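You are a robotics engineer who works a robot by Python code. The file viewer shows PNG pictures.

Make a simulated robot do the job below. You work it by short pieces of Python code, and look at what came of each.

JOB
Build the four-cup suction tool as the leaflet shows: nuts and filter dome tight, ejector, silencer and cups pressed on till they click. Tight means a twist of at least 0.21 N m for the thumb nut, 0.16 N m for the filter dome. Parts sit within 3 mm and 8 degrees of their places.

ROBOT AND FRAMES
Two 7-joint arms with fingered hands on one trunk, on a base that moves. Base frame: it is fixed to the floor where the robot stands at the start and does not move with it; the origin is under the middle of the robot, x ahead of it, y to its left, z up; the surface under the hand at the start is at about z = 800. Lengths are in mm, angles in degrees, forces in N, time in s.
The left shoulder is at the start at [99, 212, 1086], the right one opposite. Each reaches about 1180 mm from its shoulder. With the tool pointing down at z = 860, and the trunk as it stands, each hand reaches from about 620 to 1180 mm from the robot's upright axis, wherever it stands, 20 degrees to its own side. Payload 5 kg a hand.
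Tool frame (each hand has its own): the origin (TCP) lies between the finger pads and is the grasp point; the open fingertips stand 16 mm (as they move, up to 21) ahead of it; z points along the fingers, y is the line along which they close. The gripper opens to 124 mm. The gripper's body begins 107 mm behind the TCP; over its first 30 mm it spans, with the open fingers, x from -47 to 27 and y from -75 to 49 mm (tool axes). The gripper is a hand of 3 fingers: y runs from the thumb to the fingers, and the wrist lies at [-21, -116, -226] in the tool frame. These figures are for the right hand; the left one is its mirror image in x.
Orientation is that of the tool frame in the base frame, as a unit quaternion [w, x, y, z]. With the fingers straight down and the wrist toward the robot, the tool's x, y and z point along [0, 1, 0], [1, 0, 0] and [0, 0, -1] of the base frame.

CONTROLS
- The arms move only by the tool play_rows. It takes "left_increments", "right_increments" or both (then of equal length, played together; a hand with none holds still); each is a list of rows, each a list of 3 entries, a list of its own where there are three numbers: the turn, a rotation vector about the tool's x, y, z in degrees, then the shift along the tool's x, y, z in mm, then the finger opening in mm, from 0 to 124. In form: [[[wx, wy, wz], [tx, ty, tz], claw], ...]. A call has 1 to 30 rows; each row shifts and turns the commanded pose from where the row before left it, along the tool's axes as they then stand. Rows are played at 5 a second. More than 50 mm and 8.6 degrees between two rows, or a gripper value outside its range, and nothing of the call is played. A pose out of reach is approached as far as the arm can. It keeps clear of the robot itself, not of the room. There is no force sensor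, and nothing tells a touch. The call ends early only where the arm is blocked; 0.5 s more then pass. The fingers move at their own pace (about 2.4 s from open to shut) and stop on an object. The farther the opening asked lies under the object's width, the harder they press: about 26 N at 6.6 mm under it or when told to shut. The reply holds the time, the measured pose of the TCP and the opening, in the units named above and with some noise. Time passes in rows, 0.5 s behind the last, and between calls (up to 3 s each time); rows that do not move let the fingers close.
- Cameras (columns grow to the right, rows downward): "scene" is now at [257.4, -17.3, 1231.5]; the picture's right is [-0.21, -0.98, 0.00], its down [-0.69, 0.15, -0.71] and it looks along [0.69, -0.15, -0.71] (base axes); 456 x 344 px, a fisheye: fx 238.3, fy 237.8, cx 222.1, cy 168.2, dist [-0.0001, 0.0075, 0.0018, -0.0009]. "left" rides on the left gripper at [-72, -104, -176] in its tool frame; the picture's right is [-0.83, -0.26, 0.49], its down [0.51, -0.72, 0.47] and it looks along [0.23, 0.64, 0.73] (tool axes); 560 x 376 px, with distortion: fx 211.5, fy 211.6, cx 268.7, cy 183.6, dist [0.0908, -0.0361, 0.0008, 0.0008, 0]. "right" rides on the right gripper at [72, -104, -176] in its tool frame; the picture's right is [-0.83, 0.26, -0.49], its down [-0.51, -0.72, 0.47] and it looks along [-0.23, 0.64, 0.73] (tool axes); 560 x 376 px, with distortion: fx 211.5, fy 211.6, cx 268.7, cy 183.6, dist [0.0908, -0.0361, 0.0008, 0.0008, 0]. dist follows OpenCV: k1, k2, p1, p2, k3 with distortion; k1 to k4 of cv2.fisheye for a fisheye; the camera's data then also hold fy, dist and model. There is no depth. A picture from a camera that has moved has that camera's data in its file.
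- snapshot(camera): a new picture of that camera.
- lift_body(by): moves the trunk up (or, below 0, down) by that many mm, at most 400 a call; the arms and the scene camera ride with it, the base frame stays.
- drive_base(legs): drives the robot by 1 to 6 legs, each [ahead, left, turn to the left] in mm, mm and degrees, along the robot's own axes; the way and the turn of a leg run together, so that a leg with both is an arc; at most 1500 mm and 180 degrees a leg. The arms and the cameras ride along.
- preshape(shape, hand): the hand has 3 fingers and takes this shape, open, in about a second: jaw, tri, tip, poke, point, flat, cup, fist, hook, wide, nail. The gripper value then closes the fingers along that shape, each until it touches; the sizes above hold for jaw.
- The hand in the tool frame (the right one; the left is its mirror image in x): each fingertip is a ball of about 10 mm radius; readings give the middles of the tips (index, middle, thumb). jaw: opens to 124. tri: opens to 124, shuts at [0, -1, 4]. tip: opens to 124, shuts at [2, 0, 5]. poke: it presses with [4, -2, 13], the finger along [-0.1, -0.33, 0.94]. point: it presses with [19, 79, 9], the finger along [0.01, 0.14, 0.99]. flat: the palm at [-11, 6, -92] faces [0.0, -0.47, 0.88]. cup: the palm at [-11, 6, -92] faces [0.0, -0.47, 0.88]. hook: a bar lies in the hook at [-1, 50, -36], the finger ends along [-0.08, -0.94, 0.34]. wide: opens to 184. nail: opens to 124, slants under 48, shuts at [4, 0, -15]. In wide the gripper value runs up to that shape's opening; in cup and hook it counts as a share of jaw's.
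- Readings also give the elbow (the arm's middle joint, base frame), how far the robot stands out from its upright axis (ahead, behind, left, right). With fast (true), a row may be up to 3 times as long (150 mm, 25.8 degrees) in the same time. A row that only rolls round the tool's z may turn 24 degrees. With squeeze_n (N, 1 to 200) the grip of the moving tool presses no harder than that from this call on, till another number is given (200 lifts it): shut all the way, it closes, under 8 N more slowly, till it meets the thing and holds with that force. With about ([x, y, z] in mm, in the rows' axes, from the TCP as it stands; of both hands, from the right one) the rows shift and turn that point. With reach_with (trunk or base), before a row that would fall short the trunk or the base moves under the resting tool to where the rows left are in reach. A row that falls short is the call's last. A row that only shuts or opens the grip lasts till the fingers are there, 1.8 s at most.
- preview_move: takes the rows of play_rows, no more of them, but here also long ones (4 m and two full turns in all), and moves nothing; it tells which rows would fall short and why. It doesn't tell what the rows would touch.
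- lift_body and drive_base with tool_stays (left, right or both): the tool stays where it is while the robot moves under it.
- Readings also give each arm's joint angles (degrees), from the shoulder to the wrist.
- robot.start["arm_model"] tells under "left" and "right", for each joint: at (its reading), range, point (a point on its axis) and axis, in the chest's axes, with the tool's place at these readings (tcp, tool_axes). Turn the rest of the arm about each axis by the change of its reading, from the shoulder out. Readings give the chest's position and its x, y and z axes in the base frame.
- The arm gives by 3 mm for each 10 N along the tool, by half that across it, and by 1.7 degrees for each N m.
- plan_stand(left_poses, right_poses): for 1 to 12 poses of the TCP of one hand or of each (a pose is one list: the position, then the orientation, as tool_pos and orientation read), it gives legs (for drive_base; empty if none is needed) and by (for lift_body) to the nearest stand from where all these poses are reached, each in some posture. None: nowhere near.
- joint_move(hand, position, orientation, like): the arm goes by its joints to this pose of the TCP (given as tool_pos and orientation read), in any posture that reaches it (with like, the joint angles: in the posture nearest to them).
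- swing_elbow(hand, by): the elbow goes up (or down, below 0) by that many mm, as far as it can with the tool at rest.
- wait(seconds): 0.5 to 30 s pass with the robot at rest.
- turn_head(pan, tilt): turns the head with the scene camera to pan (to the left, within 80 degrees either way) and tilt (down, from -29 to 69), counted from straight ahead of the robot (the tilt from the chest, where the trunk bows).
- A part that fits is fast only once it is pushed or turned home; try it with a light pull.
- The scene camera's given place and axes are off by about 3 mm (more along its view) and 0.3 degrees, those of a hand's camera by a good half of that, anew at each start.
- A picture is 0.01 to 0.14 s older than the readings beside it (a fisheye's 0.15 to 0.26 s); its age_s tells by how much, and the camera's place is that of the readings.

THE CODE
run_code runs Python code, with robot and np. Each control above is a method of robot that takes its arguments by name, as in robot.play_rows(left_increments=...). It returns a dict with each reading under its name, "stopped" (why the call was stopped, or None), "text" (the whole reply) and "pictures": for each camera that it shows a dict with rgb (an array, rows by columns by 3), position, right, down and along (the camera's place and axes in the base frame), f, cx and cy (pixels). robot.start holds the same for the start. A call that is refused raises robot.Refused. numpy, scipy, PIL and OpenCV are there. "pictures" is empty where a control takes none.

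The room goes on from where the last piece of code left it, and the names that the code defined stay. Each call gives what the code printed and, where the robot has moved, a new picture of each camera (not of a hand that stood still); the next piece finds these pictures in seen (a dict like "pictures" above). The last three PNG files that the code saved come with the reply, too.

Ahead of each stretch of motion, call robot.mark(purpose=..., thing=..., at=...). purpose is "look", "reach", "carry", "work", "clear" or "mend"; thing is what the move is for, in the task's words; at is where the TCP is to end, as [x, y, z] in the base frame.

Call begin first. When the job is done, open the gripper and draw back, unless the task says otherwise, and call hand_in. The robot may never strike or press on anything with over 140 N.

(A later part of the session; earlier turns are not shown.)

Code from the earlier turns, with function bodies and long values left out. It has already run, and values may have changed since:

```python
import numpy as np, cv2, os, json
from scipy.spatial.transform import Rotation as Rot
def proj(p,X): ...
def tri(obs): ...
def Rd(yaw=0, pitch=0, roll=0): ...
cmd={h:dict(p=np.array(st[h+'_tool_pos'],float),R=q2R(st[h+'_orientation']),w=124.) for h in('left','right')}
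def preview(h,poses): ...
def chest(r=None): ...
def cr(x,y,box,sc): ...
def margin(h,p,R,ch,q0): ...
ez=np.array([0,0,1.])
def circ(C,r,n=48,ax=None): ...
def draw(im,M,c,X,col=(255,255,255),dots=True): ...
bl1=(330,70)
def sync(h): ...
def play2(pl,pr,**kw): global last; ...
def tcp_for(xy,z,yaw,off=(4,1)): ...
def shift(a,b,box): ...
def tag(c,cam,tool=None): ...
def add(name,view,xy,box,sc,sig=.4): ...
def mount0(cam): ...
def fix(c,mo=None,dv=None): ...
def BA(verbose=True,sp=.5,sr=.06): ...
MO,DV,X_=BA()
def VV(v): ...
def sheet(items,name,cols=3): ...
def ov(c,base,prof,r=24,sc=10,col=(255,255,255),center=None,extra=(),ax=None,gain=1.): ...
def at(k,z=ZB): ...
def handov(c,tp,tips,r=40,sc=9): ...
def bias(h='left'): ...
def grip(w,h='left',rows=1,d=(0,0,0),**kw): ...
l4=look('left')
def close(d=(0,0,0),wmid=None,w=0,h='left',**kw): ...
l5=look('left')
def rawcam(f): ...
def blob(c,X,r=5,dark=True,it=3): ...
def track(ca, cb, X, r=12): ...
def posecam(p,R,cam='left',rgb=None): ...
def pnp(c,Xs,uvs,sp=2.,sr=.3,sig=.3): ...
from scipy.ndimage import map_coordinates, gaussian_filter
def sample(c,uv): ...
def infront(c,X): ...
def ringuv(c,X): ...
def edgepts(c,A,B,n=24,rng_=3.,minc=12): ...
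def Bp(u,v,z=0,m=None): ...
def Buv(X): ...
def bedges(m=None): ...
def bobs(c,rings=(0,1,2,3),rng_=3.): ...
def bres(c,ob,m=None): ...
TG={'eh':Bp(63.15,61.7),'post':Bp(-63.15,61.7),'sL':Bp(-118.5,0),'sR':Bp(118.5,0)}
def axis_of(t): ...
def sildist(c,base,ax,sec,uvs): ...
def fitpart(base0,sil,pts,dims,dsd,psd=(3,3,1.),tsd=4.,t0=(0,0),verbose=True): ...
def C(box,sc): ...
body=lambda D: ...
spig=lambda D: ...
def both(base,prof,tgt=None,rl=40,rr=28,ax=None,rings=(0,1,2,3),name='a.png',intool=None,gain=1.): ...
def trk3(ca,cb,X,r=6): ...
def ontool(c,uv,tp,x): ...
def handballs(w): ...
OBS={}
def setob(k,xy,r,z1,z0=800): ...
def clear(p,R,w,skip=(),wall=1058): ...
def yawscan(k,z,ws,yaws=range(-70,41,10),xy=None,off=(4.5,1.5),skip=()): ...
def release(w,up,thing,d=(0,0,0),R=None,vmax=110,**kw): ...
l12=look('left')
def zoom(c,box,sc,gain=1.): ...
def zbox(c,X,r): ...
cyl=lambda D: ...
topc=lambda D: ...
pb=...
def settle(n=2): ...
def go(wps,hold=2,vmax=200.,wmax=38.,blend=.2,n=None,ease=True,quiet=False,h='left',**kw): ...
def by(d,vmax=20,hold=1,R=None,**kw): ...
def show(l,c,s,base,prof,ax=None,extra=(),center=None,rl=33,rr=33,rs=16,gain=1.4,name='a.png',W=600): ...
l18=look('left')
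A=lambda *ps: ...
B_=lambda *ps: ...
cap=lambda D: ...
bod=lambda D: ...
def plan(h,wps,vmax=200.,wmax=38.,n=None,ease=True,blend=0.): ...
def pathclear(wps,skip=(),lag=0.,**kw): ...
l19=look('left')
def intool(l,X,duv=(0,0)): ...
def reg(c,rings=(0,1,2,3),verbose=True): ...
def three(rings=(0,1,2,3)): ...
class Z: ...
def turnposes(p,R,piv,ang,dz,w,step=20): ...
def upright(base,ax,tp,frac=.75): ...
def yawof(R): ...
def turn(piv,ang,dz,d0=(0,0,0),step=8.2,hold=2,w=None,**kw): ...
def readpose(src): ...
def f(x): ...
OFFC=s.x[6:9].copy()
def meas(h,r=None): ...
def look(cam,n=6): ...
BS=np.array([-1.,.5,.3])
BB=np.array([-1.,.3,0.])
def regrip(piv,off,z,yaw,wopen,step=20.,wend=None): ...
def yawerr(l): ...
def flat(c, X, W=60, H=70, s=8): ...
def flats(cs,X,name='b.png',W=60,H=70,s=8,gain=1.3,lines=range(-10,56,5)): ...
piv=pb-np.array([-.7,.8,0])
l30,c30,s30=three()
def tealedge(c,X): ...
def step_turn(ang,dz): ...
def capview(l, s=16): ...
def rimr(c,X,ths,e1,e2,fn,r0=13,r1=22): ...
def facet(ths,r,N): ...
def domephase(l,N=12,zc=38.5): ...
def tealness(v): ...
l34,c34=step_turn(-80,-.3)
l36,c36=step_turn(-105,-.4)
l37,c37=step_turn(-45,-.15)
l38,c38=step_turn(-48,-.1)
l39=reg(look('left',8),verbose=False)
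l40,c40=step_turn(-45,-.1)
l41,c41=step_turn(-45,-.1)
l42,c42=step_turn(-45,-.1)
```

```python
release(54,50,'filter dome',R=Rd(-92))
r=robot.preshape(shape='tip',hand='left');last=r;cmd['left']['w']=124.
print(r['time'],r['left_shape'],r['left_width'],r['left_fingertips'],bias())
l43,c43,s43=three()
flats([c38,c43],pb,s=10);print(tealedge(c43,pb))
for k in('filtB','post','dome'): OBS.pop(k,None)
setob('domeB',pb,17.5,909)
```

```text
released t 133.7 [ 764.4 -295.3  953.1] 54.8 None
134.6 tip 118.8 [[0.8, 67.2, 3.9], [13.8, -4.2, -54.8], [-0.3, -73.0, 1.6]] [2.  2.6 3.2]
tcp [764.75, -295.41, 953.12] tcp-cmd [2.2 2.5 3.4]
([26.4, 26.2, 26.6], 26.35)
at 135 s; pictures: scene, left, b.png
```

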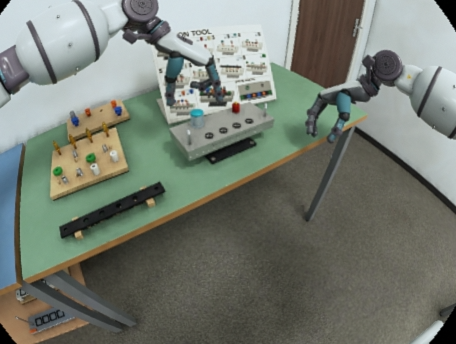

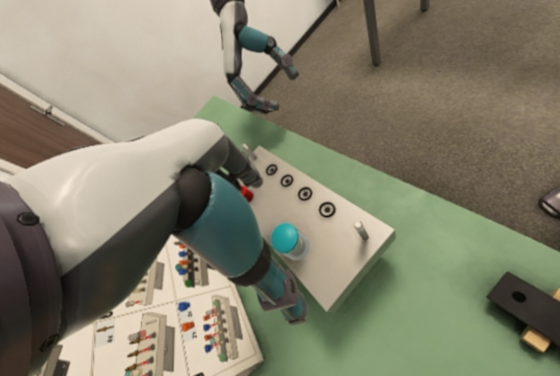

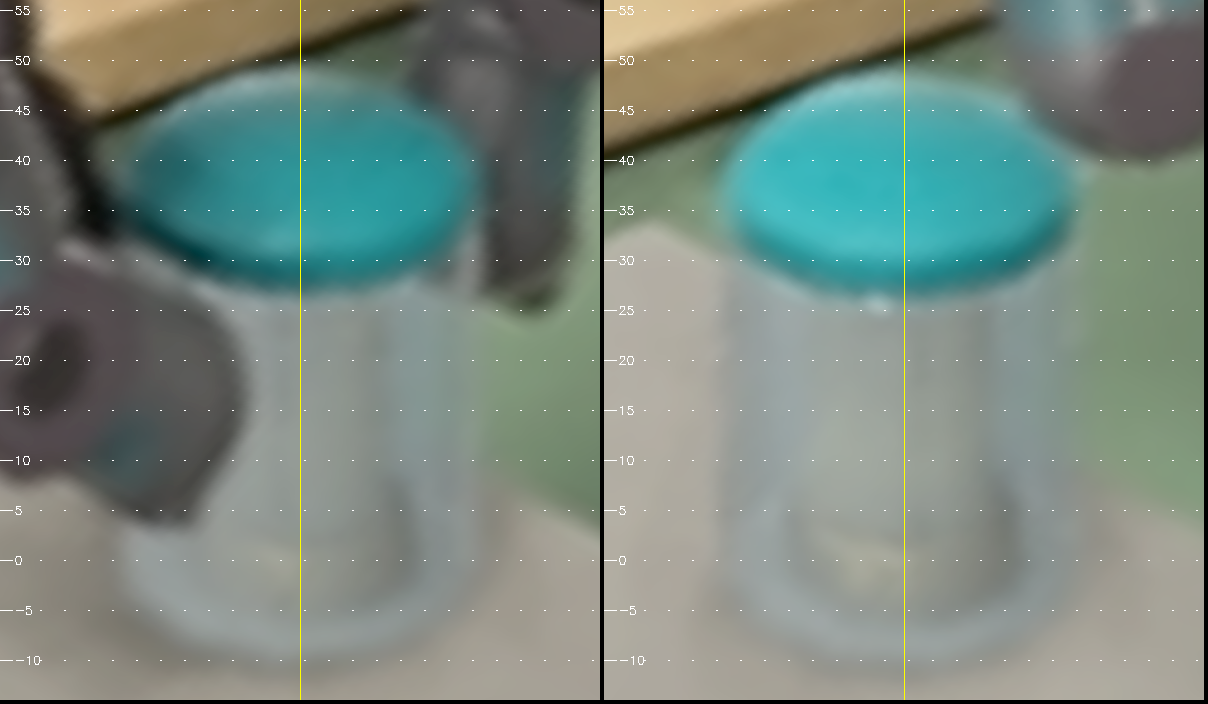

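```python
def cmdcheck():
    import re
    t=robot.preview_move(left_increments=[[[0,0,0],[0,0,0],cmd['left']['w']]])['text'];a=np.array(json.loads(t.split('(base frame): ')[1].split('\n')[0]))
    mine=cmd['left']['p']-OFFC+np.array(last['left_fingertips'])@cmd['left']['R'].T;print('controller minus mine',(a-mine).mean(0))
cmdcheck()
def refix(l):
    src=dict(l['src']) if 'src' in l else dict(l)
    if not src.get('shifted'): src['tp']=(src['tp'][0]+OFFC,src['tp'][1]);src['shifted']=True
    f=fix(src);f['src']=src;return f
l4n,l5n,l19n,l12n,l18n=map(refix,(l4,l5,l19,l12,l18))
Xs=at('sil',835)
z=Z((VV('l3'),l4n,VV('Rr')),Xs,(22,26,13),W=624)
```

```text
controller minus mine [0.7 1.9 2.8]
at 135 s; pictures: scene, b.png
```

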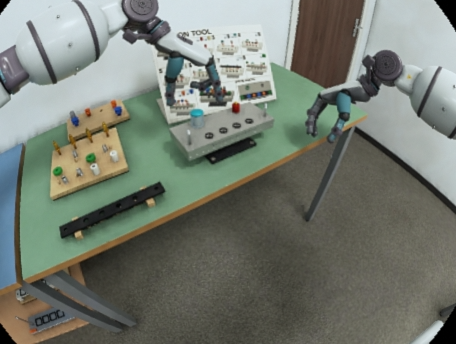

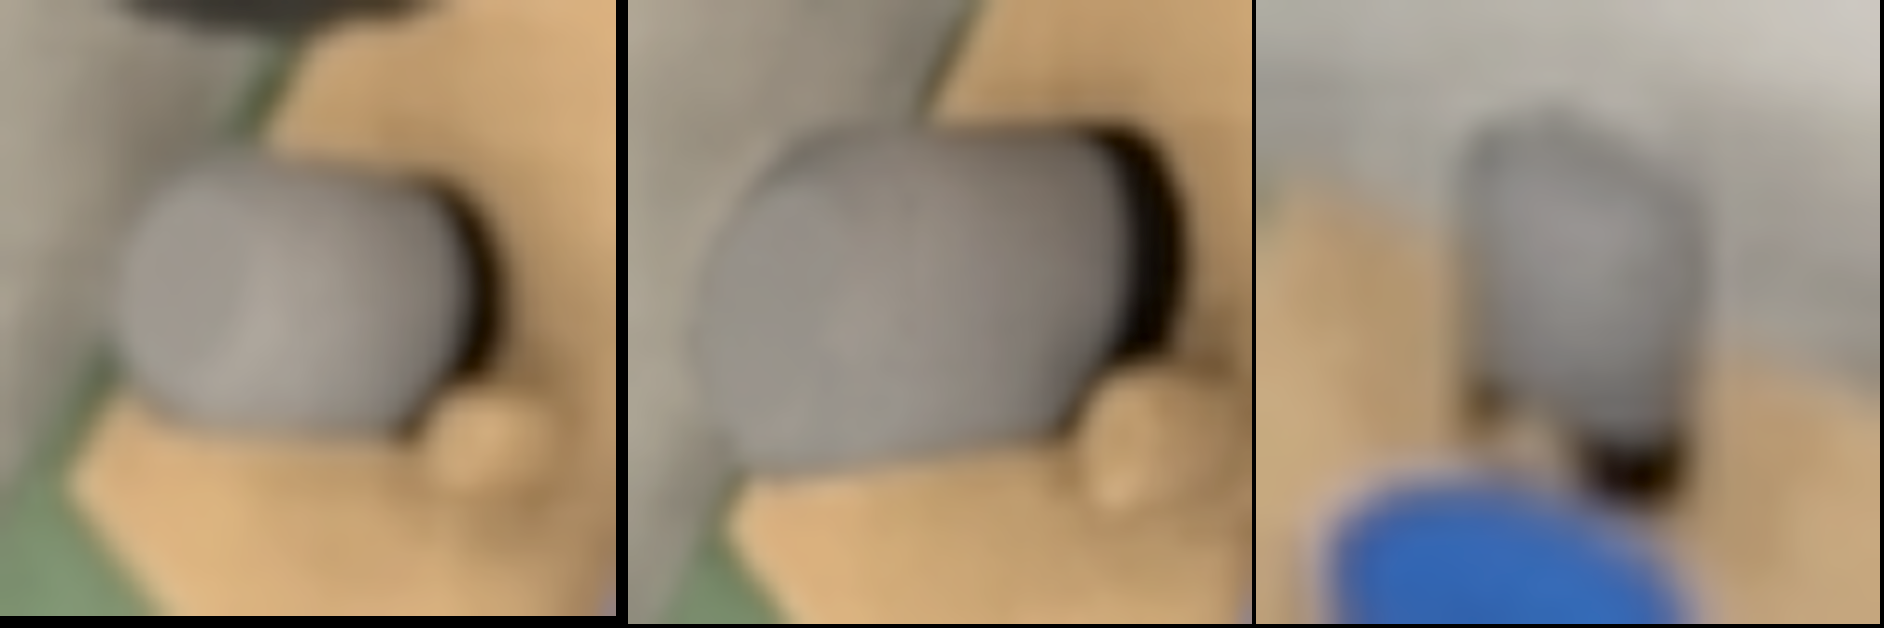

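```python
def resync(verbose=True):
    acc=[]
    for k in range(4):
        d=np.ones(3)*(k*.25-.375);t=robot.preview_move(left_increments=[[[0,0,0],(cmd['left']['R'].T@d).tolist(),cmd['left']['w']]])['text']
        acc.append(np.array(json.loads(t.split('(base frame): ')[1].split('\n')[0]))-d)
    a=np.mean(acc,0);mine=cmd['left']['p']-OFFC+np.array(last['left_fingertips'])@cmd['left']['R'].T;e=a-mine
    cmd['left']['p']=cmd['left']['p']+e.mean(0)
    if verbose: print('resync',e.mean(0),'spread',np.round(e-e.mean(0),1).tolist(),'rot',np.round(np.degrees(Rot.from_matrix(meas('left')[1]@cmd['left']['R'].T).as_rotvec()),2).tolist())
resync();print(np.round(np.degrees(Rot.from_matrix(l43['tp'][1]@cmd['left']['R'].T).as_rotvec()),2).tolist())
sb=lambda D:[(D['r'],0),(D['r'],D['h']-5),(D['r']-3,D['h'])]
base,ax,SD=fitpart(at('sil',818),[(VV('l3'),sb,z.L((118,290),(150,195),(230,152),(350,168),(450,180),(505,290),(330,437),(200,430),(140,385))),
 (l4n,sb,z.R((700,320),(760,190),(850,128),(1000,125),(1130,122),(1185,250),(1000,445),(770,480))),(VV('Rr'),sb,z.S((1460,200),(1550,108),(1705,220),(1690,400),(1640,505)))],[],dict(r=9.3,h=35),dict(r=1,h=3),psd=(3,3,.4),tsd=.1)
X_['sil']=base+[0,0,SD['h']];setob('sil',base,SD['r'],X_['sil'][2])
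pg,e=tri([(VV('l3'),z.L((478,437))[0]),(l4n,z.R((1122,440))[0]),(VV('Rr'),z.S((1532,425))[0]),(VV('l1'),cr(255,530,bl1,6))]);print(pg,e);setob('pg_sil',pg,4,pg[2]+.5)
SHAPE='tip'
def handballs(w):
    y=w/2+9.8;out=[]
    def seg(a,b,ra,rb,n=5):
        for t in np.linspace(0,1,n): out.append(np.r_[np.array(a)*(1-t)+np.array(b)*t,ra*(1-t)+rb*t])
    for x in((-8.2,15.6) if SHAPE=='jaw' else (-1.,)):
        seg((x,y,5),(x,y+14,-9),10,11);seg((x,y+14,-9),(x,y+31,-33),11,12.5);seg((x,y+31,-33),(x-(0 if SHAPE=='jaw' else 7),50,-90),12.5,14)
    if SHAPE!='jaw': seg((14,-4,-55),(15,35,-45),10,13);seg((15,35,-45),(15.6,50,-90),13,14)
    seg((0,-y,3),(0,-y-9.5,-17),10.5,12);seg((0,-y-9.5,-17),(0,-y*.5-33,-55),12,15)
    return np.array(out)
yawscan('sil',845,(16,32),range(-80,1,10),off=(-1,0))
print(preview('left',[(tcp_for(X_['sil'],900,-50,(-1,0)),Rd(-50),32),(tcp_for(X_['sil'],844,-50,(-1,0)),Rd(-50),32)]))
```

```text
resync [0.7 1.9 2.5] spread [[-0.6, -0.2, 0.3], [-0.3, 0.6, -0.4], [0.9, -0.4, 0.0]] rot [-0.12, -0.11, -0.52]
[0.05, -0.13, -0.55]
base [1010.09, 149.62, 817.76] tilt [-0.  0.] sd [0.33, 0.41, 0.43, 0.1, 0.1] {'r': 9.8, 'h': 32.7} res [-0.   0.4 -0.7 -0.7 -0.2 -0.2  0.3  0.2  0.3 -0.6  0.   0.3  0.1  0.6  0.4 -0.6 -0.1  0.6  0.5  0.2 -0.7 -0.2]
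[993.  143.1 830.3] [0.76, 1.48, 0.95, 0.66]
sil [(-80, 4.9, 'orL'), (-70, 8.3, 'orL'), (-60, 12.6, 'pg_sil'), (-50, 10.5, 'pg_sil'), (-40, 8.3, 'pg_sil'), (-30, 3.3, 'wall'), (-20, -1.0, 'wall'), (-10, -3.8, 'wall'), (0, -5.1, 'wall')]
every row is in reach
left fingertips at the last pose, as now bent (base frame): [[1054.0, 98.0, 839.0], [1018.0, 162.0, 897.0], [964.0, 206.0, 841.0]]
at 135 s; pictures: scene
```

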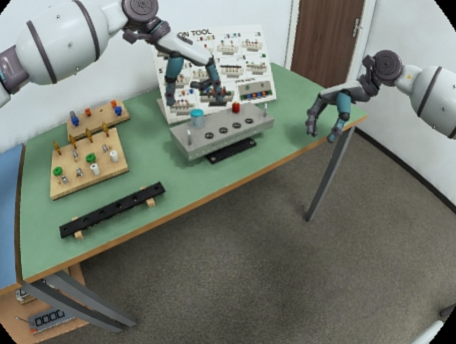

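```python
g=tcp_for(X_['sil'],842,-55,(-1,0))-BS
wps=[((850,-120,950),Rd(-74),70),(g+[-12,-14,72],Rd(-56),36),(g+[0,0,46],Rd(-55),34,80)]
print(pathclear(wps,vmax=200,blend=.15))
robot.mark(purpose='reach',thing='silencer',at=g.round().tolist())
go(wps,vmax=200,blend=.15,hold=1)
l44=look('left');print(last['left_fingertips'],l44['src']['reads'])
SI=[(9.8,0),(9.8,28),(7,33)]
sheet([ov(l44,at('sil',818),SI,r=44,sc=9,extra=[(pg,[(4,0)],(0,255,0))])],'a.png',1)
```

```text
(18.7, 'wall', [1012.0, 150.0, 888.0])
NOT MOVED: left hand would fall short: row 16 (row 16: the arm is stretched; short by 12.0 mm and 0.0 degrees; the last pose is in reach with the trunk moved by -50.0 mm; with reach_with the robot looks for a place from which the rows are in reach)
left fingertips at the last pose, as now bent (base frame): [[1050.0, 94.0, 883.0], [1020.0, 160.0, 941.0], [970.0, 209.0, 885.0]]
Traceback (most recent call last):
  File "code78", line 6, in <module>
    go(wps,vmax=200,blend=.15,hold=1)
    ~~^^^^^^^^^^^^^^^^^^^^^^^^^^^^^^^
  File "code49", line 6, in go
    if 'every row is in reach' not in t: print('NOT MOVED:',t);raise RuntimeError('reach')
                                                               ^^^^^^^^^^^^^^^^^^^^^^^^^^^
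RuntimeError: reach
at 135 s; pictures: scene
```

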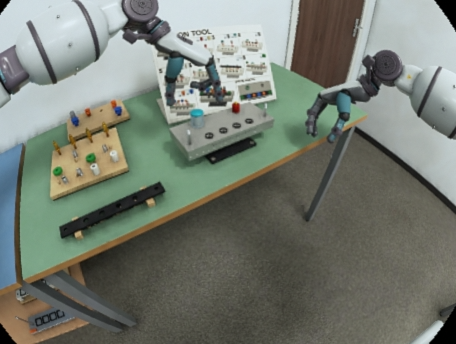

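```python
for y in(-50,-45,-41,-38): print(y,margin('left',tcp_for(X_['sil'],888,y,(-1,0))-OFFC,Rd(y),chest(),[108,26,-37,54,50,-76,-20]),clear(tcp_for(X_['sil'],842,y,(-1,0)),Rd(y),32,('sil',)))
g=tcp_for(X_['sil'],842,-41,(-1,0))-BS
wps=[((850,-120,950),Rd(-68),70),(g+[-14,-14,72],Rd(-42),34),(g+[0,0,46],Rd(-41),32,80)]
print(pathclear(wps,vmax=200,blend=.15))
robot.mark(purpose='reach',thing='silencer',at=g.round().tolist())
go(wps,vmax=200,blend=.15,hold=1)
l44=look('left');print(last['left_fingertips'],l44['src']['reads'])
SI=[(9.8,0),(9.8,28),(7,33)]
sheet([ov(l44,at('sil',818),SI,r=44,sc=9,extra=[(pg,[(4,0)],(0,255,0))])],'a.png',1)
```

```text
-50 (19, [119, 23, -32, 22, 67, -83, -60]) (13.9, 'pg_sil')
-45 (28, [116, 26, -33, 30, 68, -81, -51]) (12.2, 'wall')
-41 (32, [114, 27, -34, 35, 68, -80, -45]) (9.5, 'wall')
-38 (35, [113, 28, -35, 38, 67, -79, -41]) (7.7, 'wall')
(8.8, 'wall', [1012.0, 150.0, 888.0])
t=138.7 rows 18 pos [1011.9  150.7  885.9] read-cmd [ 0.1  0.9 -1.8] rot [0.16, 0.2, -0.33] w 30.2 None J [128, 33, -89, 34, 115, -65, -46]
[[-1.2, 25.0, 5.6], [13.2, -4.3, -56.6], [0.1, -26.9, 4.2]] (array([1011.9,  150.7,  885.9]), array([1011.4,  152.1,  886.5]), array([1011.7,  149.9,  887.7]))
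at 139 s; pictures: scene, left, a.png
```

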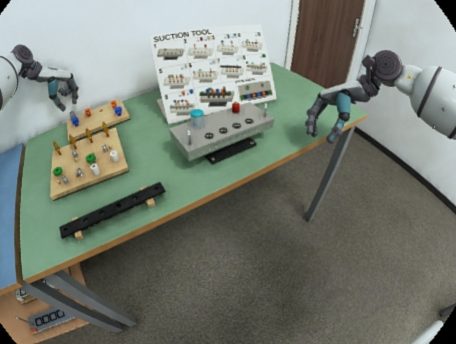

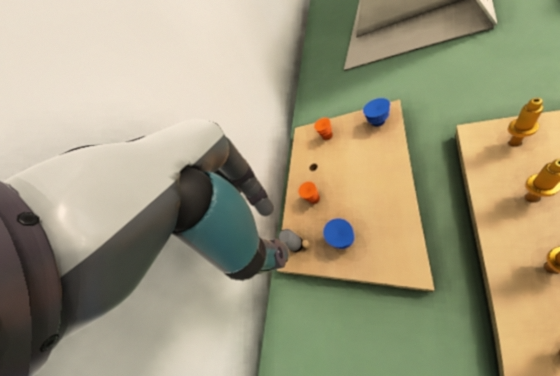

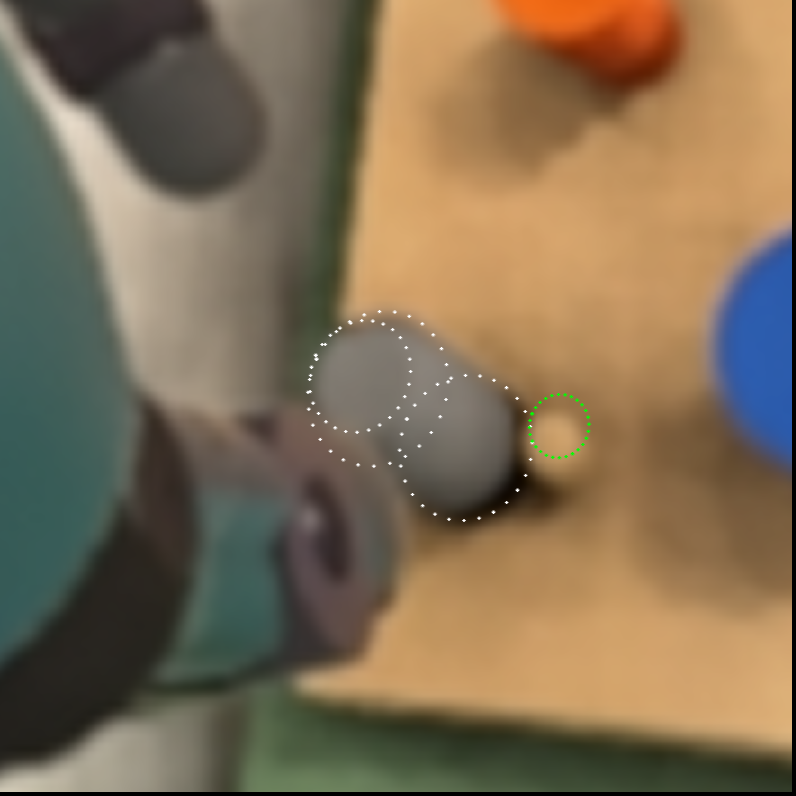

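```python
def descend(l,X,z,off,duv=(0,0),vmax=60,w=None):
    it=intool(l,X,duv);R=cmd['left']['R'];d=R@np.array([it[0]-off[0],it[1]-off[1],0]);dz=z-l['tp'][0][2];print('part in tool',it,'shift',d,round(dz,1))
    p0=cmd['left']['p'].copy()
    return go([(p0+d+[0,0,min(0,dz*.25)],None,w),(p0+d+[0,0,dz],None,w)],vmax=vmax,blend=.08,hold=1)
descend(l44,at('sil',845),841.5,(-.7,-.5),(-.2,.1))
l45=look('left');sheet([ov(l45,at('sil',818),SI,r=36,sc=9)],'a.png',1);print(intool(l45,at('sil',845)))
```

```text
part in tool [-2.1  0.2 41.2] shift [-0.4 -1.5  0. ] -44.7
t=140.3 rows 7 pos [1012.2  147.2  843.7] read-cmd [ 0.9 -1.2  0.8] rot [0.16, 0.2, -0.33] w 31.1 None J [125, 33, -87, 34, 114, -63, -47]
[ 0.1 -2.4 -1.9]
at 140 s; pictures: scene, left, a.png
```

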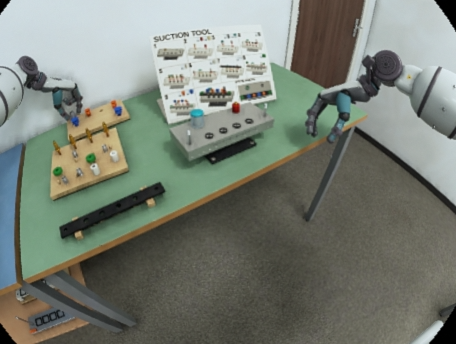

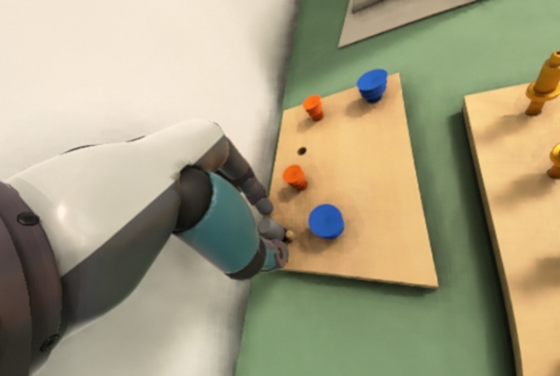

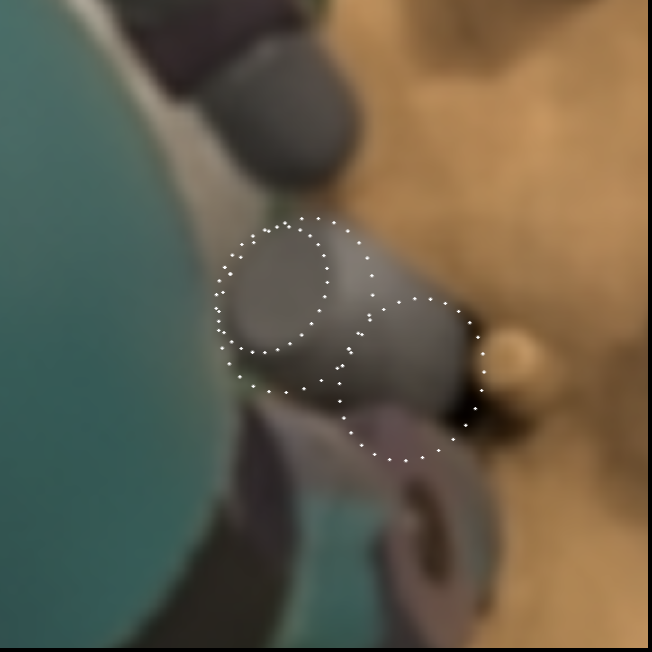

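```python
close(cmd['left']['R']@np.array([0,-1.2,1.2]),27,squeeze_n=200)
l46=look('left');zg=l46['tp'][0][2];del OBS['sil']
p0=cmd['left']['p'].copy();si_in=np.array([-.8,-.5,zg-818]);print(si_in)
NIP=TG['eh']+[.3,0,24.2]
hv=tcp_for(NIP,NIP[2]+7+7+si_in[2],-15,si_in[:2])-BB
robot.mark(purpose='carry',thing='silencer',at=(hv-[0,0,14]).round().tolist())
go([(p0+[0,0,30],None,None,90),(p0+[-10,-6,65],Rd(-39)),((900,10,945),Rd(-28)),((825,-160,962),Rd(-20)),(hv+[0,14,26],Rd(-15)),(hv,None,None,70)],vmax=190,blend=.16,hold=3)
l47,c47,s47=three();p,R=l47['tp'];base=p+R@si_in;print(base-NIP,last['left_fingertips'])
EJ2=[(11,-24),(11,0),(4.3,6.5)]
show(l47,c47,s47,base,SI,None,[(NIP,EJ2,(0,255,0))],NIP+[0,0,22],rl=32,rr=32,rs=16,W=640)
z=Z((l47,c47,s47),NIP+[0,0,24],(26,26,14),W=624,gain=1.5)
```

```text
t=141.9 closed pos [1012.5  149.4  842.4] bias [2.1 0.3 0.7] w 20.9 tips [[-5.2, 17.3, 3.3], [12.9, -4.2, -64.6], [-0.6, -15.3, 1.7]] None
[-0.8 -0.5 24.4]
t=147.2 rows 26 pos [ 814.  -416.8  932. ] read-cmd [0.5 0.  0.9] rot [-0.16, 0.02, -0.37] w 20.7 None J [143, 12, -103, 87, 73, -63, 67]
tcp [813.03, -416.17, 932.12] tcp-cmd [-0.5  0.6  1. ]
[ 0.5  0.3 15. ] [[-5.2, 17.3, 3.3], [13.4, -2.8, -71.7], [-2.4, -15.4, 1.8]]
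at 147 s; pictures: scene, left, a.png, b.png
```

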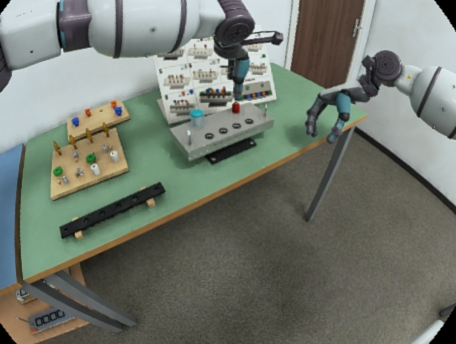

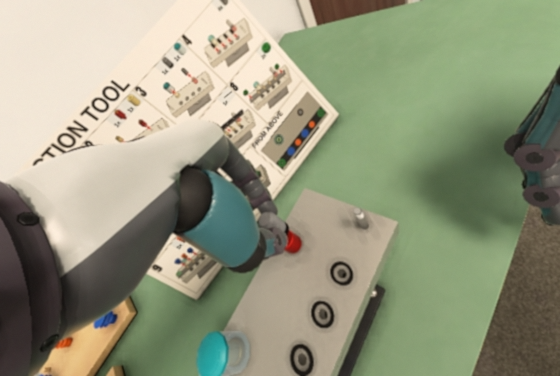

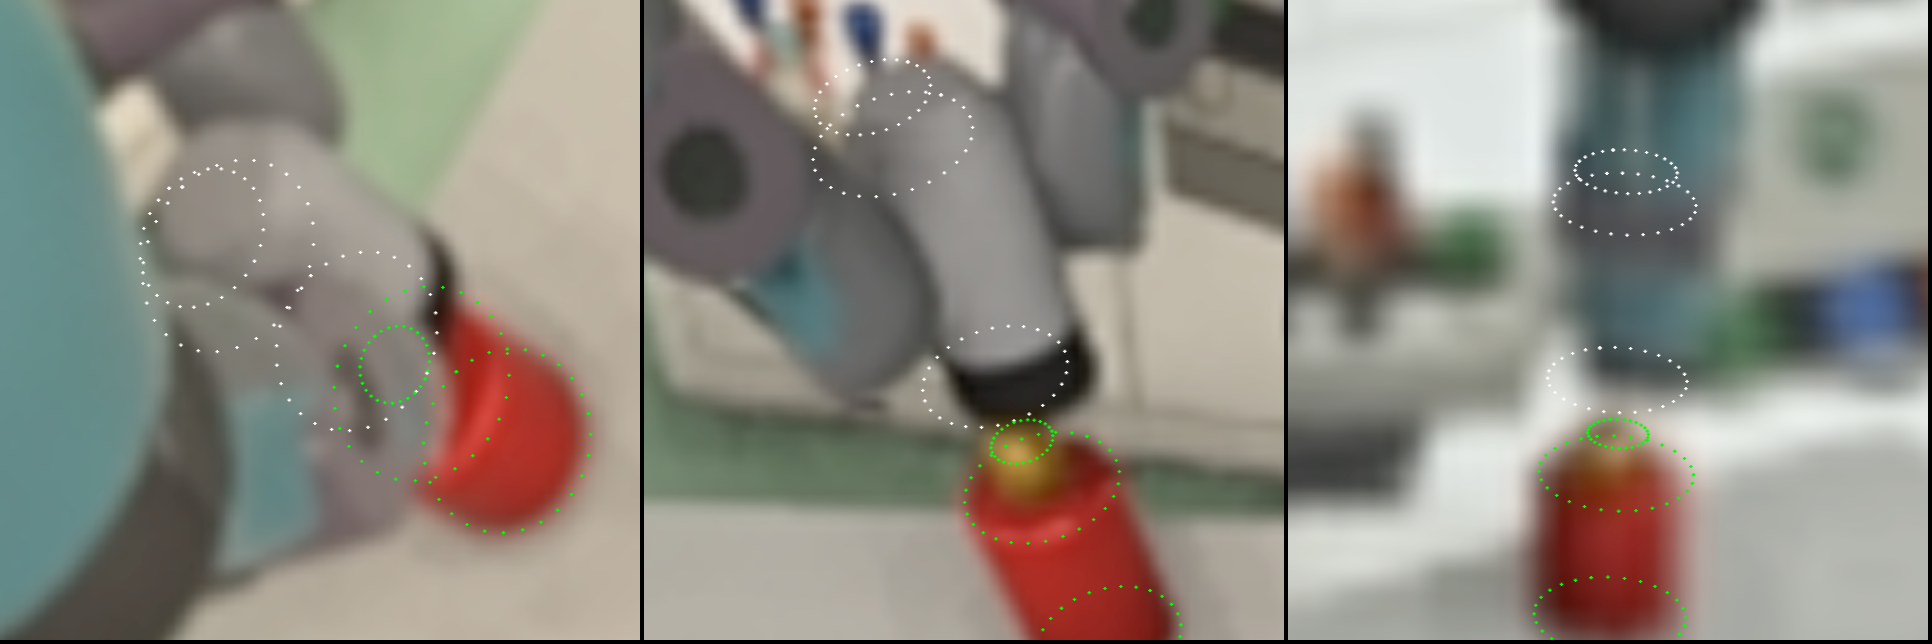

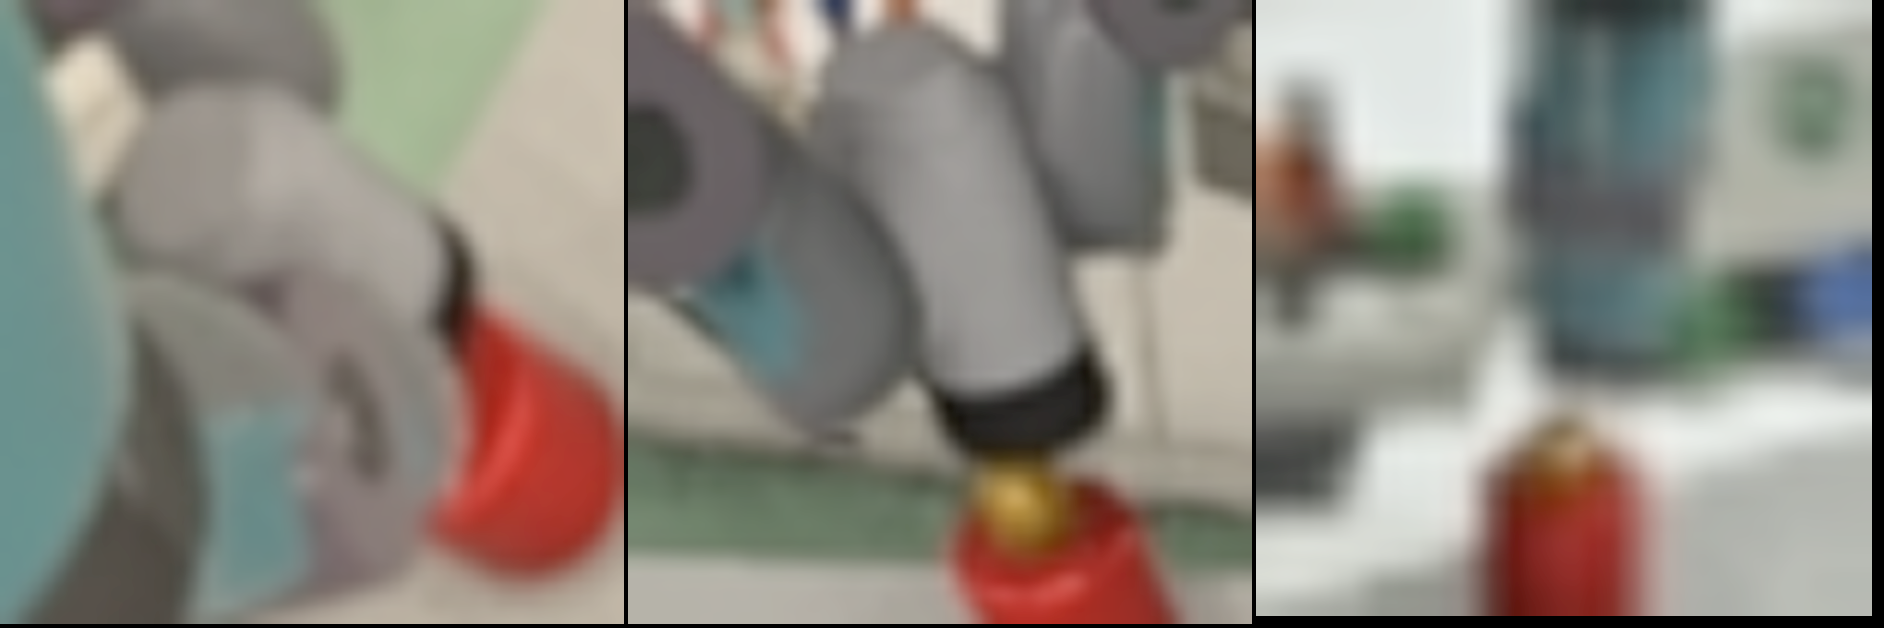

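```python
p,R=l47['tp']
base,ax,D=fitpart(p+R@[-4,1.5,24],[(l47,sb,z.L((130,150),(175,100),(240,85),(300,105),(390,178),(450,225),(475,280))),
 (c47,sb,z.R((820,70),(860,35),(905,26),(960,52),(1003,85),(1075,290),(1112,395),(1085,440),(1010,460),(960,450),(928,395))),
 (s47,sb,z.S((1545,355),(1600,385)))],[],SD,dict(r=.3,h=1),psd=(3,3,1.5),tsd=5)
si_in=R.T@(base-p);si_ax=R.T@ax;print('in tool',si_in,np.round(si_ax,3).tolist(),'rel',base-NIP)
ec=lambda D:[(D['r'],0),(D['r'],D['h'])]
eb,eax,ED=fitpart(TG['eh'],[(l47,ec,z.L((500,320),(590,380),(618,460),(590,545),(520,577),(450,555))),(c47,ec,z.R((948,550),(972,620),(1130,495),(1178,615),(1095,477))),(s47,ec,z.S((1482,520),(1480,600),(1645,520),(1645,600)))],
 [],dict(r=11,h=24),dict(r=.4,h=.5),psd=(.7,.7,.2),tsd=1)
print(eb-TG['eh'],eb+eax*24-NIP)
SI=[(D['r'],0),(D['r'],D['h']-5),(D['r']-3,D['h'])]
show(l47,c47,s47,base,SI,ax,[(eb+eax*24,EJ2,(0,255,0))],NIP+[0,0,18],rl=32,rr=32,rs=16,W=640)
```

```text
base [813.55, -421.27, 907.91] tilt [2.5 0.9] sd [0.53, 0.4, 0.4, 1.51, 1.11] {'r': 9.6, 'h': 32.8} res [ 0.1  0.2  0.   0.1 -0.1 -0.1 -0.1  0.3 -0.1 -0.2 -0.4  0.2 -0.1  0.   0.4 -0.1 -0.  -0.1 -0.7 -0.6]
in tool [-4.7  1.8 24.2] [0.025, 0.038, -0.999] rel [ 1.7 -4.1 15.2]
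base [812.37, -416.25, 868.56] tilt [-0.2  0.5] sd [0.35, 0.29, 0.2, 0.94, 0.91] {'r': 10.9, 'h': 23.9} res [-0.2  0.1 -0.6 -0.2 -0.2  0.1  0.2  0.6  0.3  0.2 -0.3 -0.2 -0.2 -0.   0.1]
[0.9 0.9 0. ] [ 0.5  1.1 -0.2]
at 147 s; pictures: a.png
```

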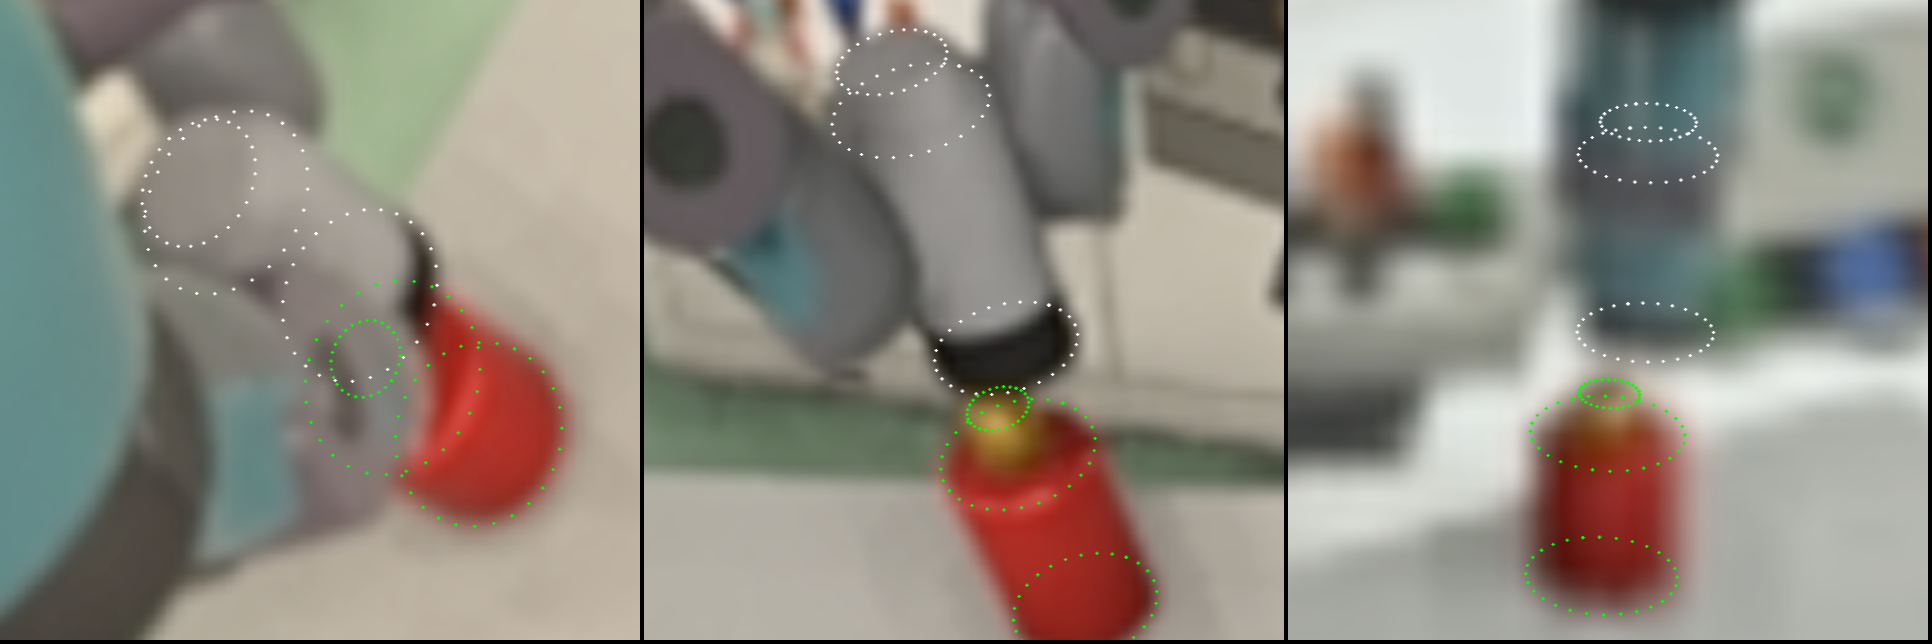

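```python
NIP=np.array([812.15,-416.25,892.5])
def align(base,ax,tp,tgt,zrel,frac=.7,vmax=22,hold=2):
    p1,R1=upright(base,ax,tp,frac);d=np.r_[(tgt-base)[:2],tgt[2]+zrel-base[2]];print('move',d)
    return go([(p1+d,R1)],vmax=vmax,hold=hold)
align(base,ax,l47['tp'],NIP,9)
l48,c48,s48=three();p,R=l48['tp'];base=p+R@si_in;ax=R@si_ax;print(base-NIP,np.round(ax,3).tolist())
show(l48,c48,s48,base,SI,ax,[(NIP,EJ2,(0,255,0))],NIP+[0,0,14],rl=32,rr=26,rs=16,W=640)
```

```text
move [-1.4  5.  -6.4]
t=148.6 rows 6 pos [ 812.9 -412.3  925.8] read-cmd [ 1.5 -0.2  1.1] rot [-0.21, 0.23, 0.04] w 19.3 None J [143, 12, -105, 89, 70, -63, 70]
tcp [812.09, -411.08, 925.07] tcp-cmd [0.7 1.  0.4]
[1.2 0.3 8.3] [0.016, 0.006, 1.0]
at 149 s; pictures: scene, left, a.png
```

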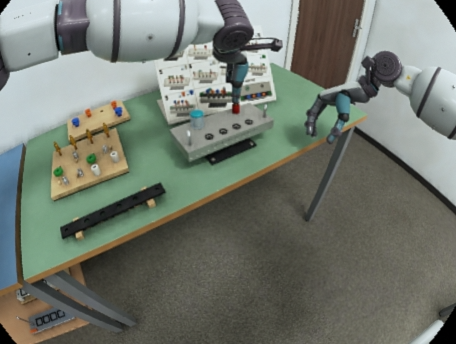

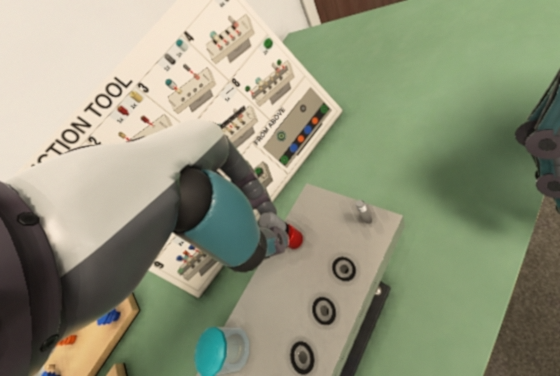

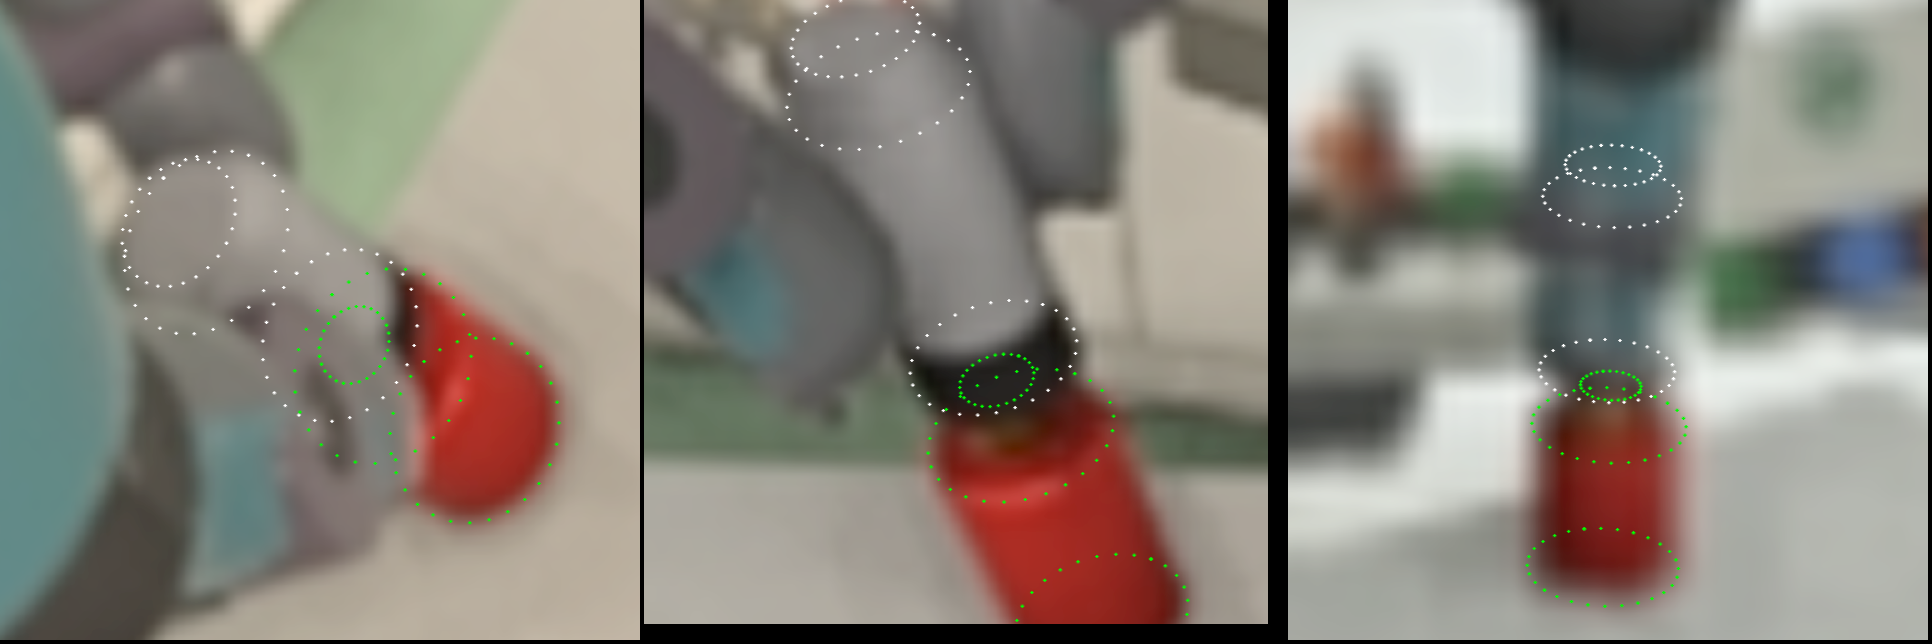

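```python
robot.mark(purpose='work',thing='silencer (press on till it clicks)',at=[812,-411,917])
p0=cmd['left']['p'].copy();si_in=si_in+[0,-.5,.2]
go([(p0+[-.5,-.1,-2],None),(p0+[-.5,-.1,-12],None)],vmax=14,blend=.05,hold=1)
l49,c49,s49=three();p,R=l49['tp'];base=p+R@si_in;ax=R@si_ax;print(base-NIP,last['left_fingertips'])
show(l49,c49,s49,base,SI,ax,[(NIP,EJ2[:2],(0,255,0))],NIP+[0,0,14],rl=32,rr=26,rs=16,W=640)
flats([c48,c49],NIP,s=10)
```

```text
t=150.5 rows 8 pos [ 811.1 -412.   917.4] read-cmd [0.2 0.2 4.7] rot [-0.32, -0.0, 0.04] w 18.8 None J [143, 12, -105, 89, 70, -63, 70]
tcp [810.32, -411.09, 917.74] tcp-cmd [-0.5  1.1  5. ]
[-1.   0.4  0.8] [[-2.6, 17.7, 4.6], [13.4, -2.8, -71.7], [-3.5, -14.9, 2.5]]
at 151 s; pictures: scene, left, a.png, b.png
```

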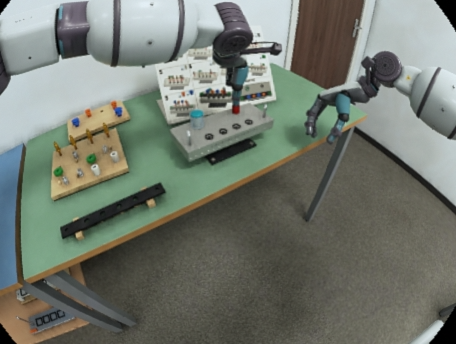

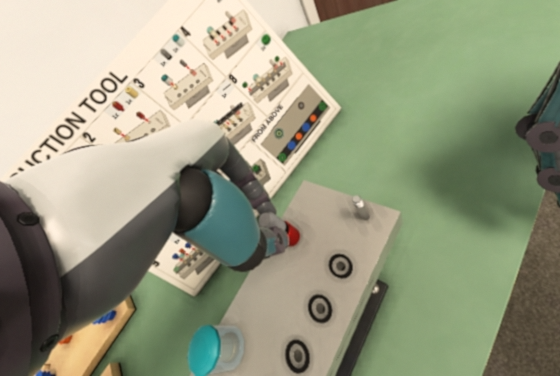

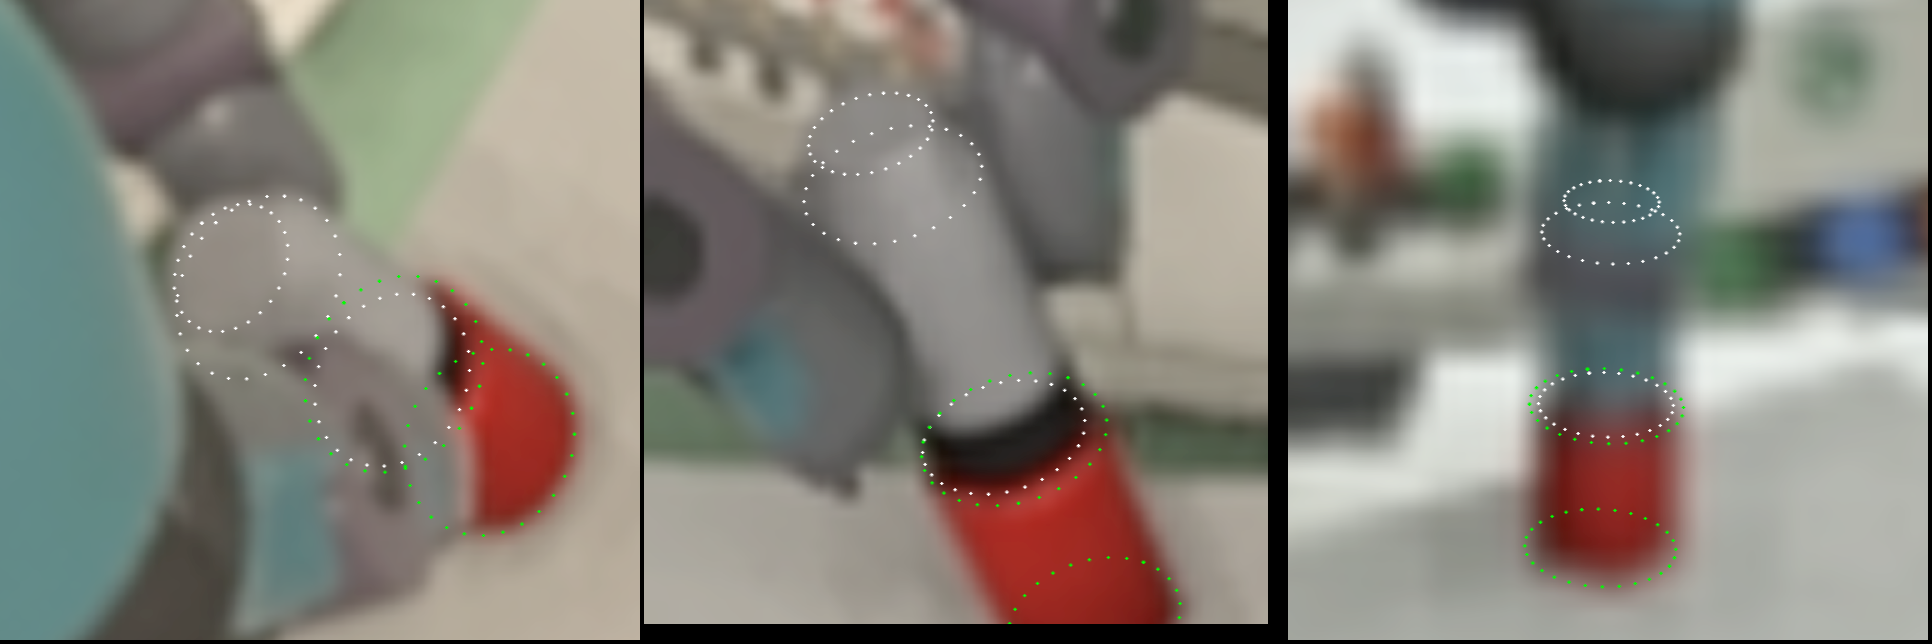

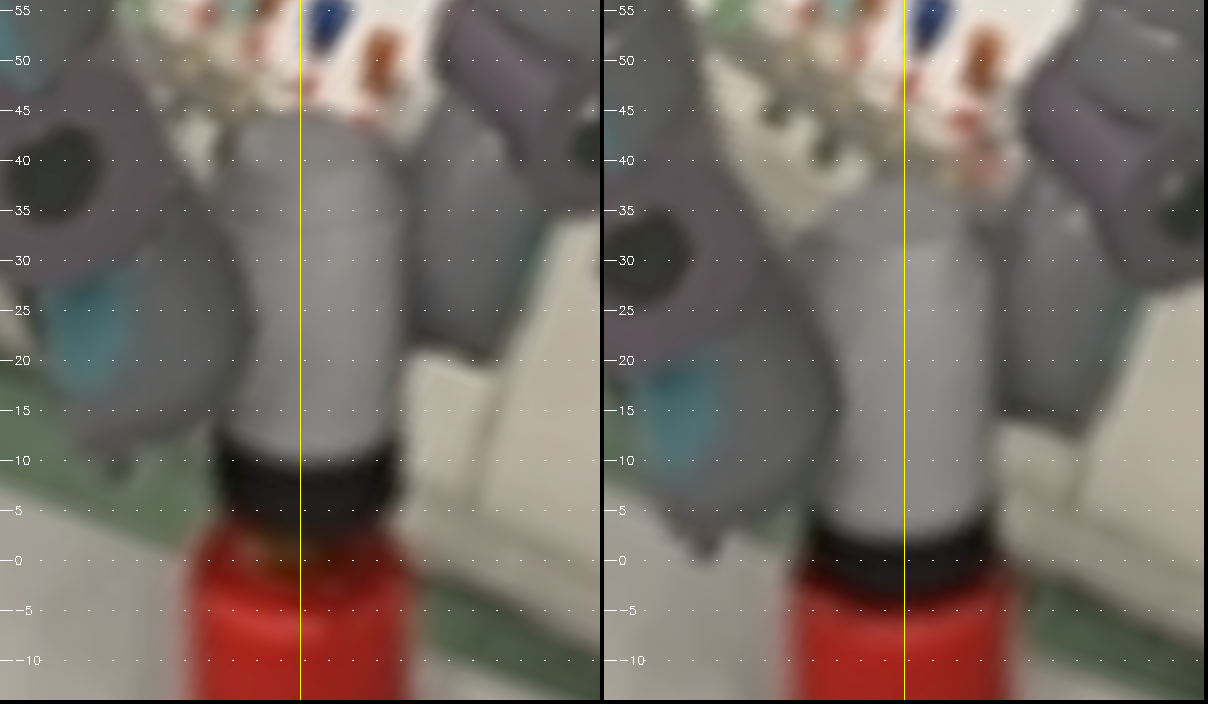

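```python
def vedge(c,X,z0,z1,fn,xs=(-2,0,2),sign=1):
    d=np.array(X)-c['position'];d[2]=0;d/=np.linalg.norm(d);e=np.array([d[1],-d[0],0]);zs=np.arange(z0,z1,.05)
    v=np.mean([fn(sample(c,proj(c,np.array(X)+x*e+zs[:,None]*ez))) for x in xs],0);g=sign*np.gradient(gaussian_filter(v,6));k=g.argmax();lo,hi=max(0,k-30),k+31;w=np.maximum(g[lo:hi]-.4*g[k],0)
    return round(float((zs[lo:hi]*w).sum()/w.sum()),2)
lum=lambda v:v.mean(-1)
by((.2,-.2,-5),vmax=12)
l50,c50,s50=three();print(last['left_fingertips'],[vedge(c,NIP,-3,14,lum) for c in(c48,c49,c50)])
flats([c49,c50],NIP,s=10)
```

```text
t=151.8 rows 6 pos [ 810.  -413.4  916. ] read-cmd [-1.1 -1.   8.3] rot [-0.41, -0.07, 0.04] w 19.4 None J [142, 12, -105, 89, 69, -63, 70]
tcp [809.9, -412.64, 917.1] tcp-cmd [-1.1 -0.3  9.4]
[[-2.6, 17.7, 4.6], [13.4, -2.8, -71.7], [-3.2, -15.2, 3.7]] [10.05, 2.41, 1.63]
at 152 s; pictures: scene, b.png
```

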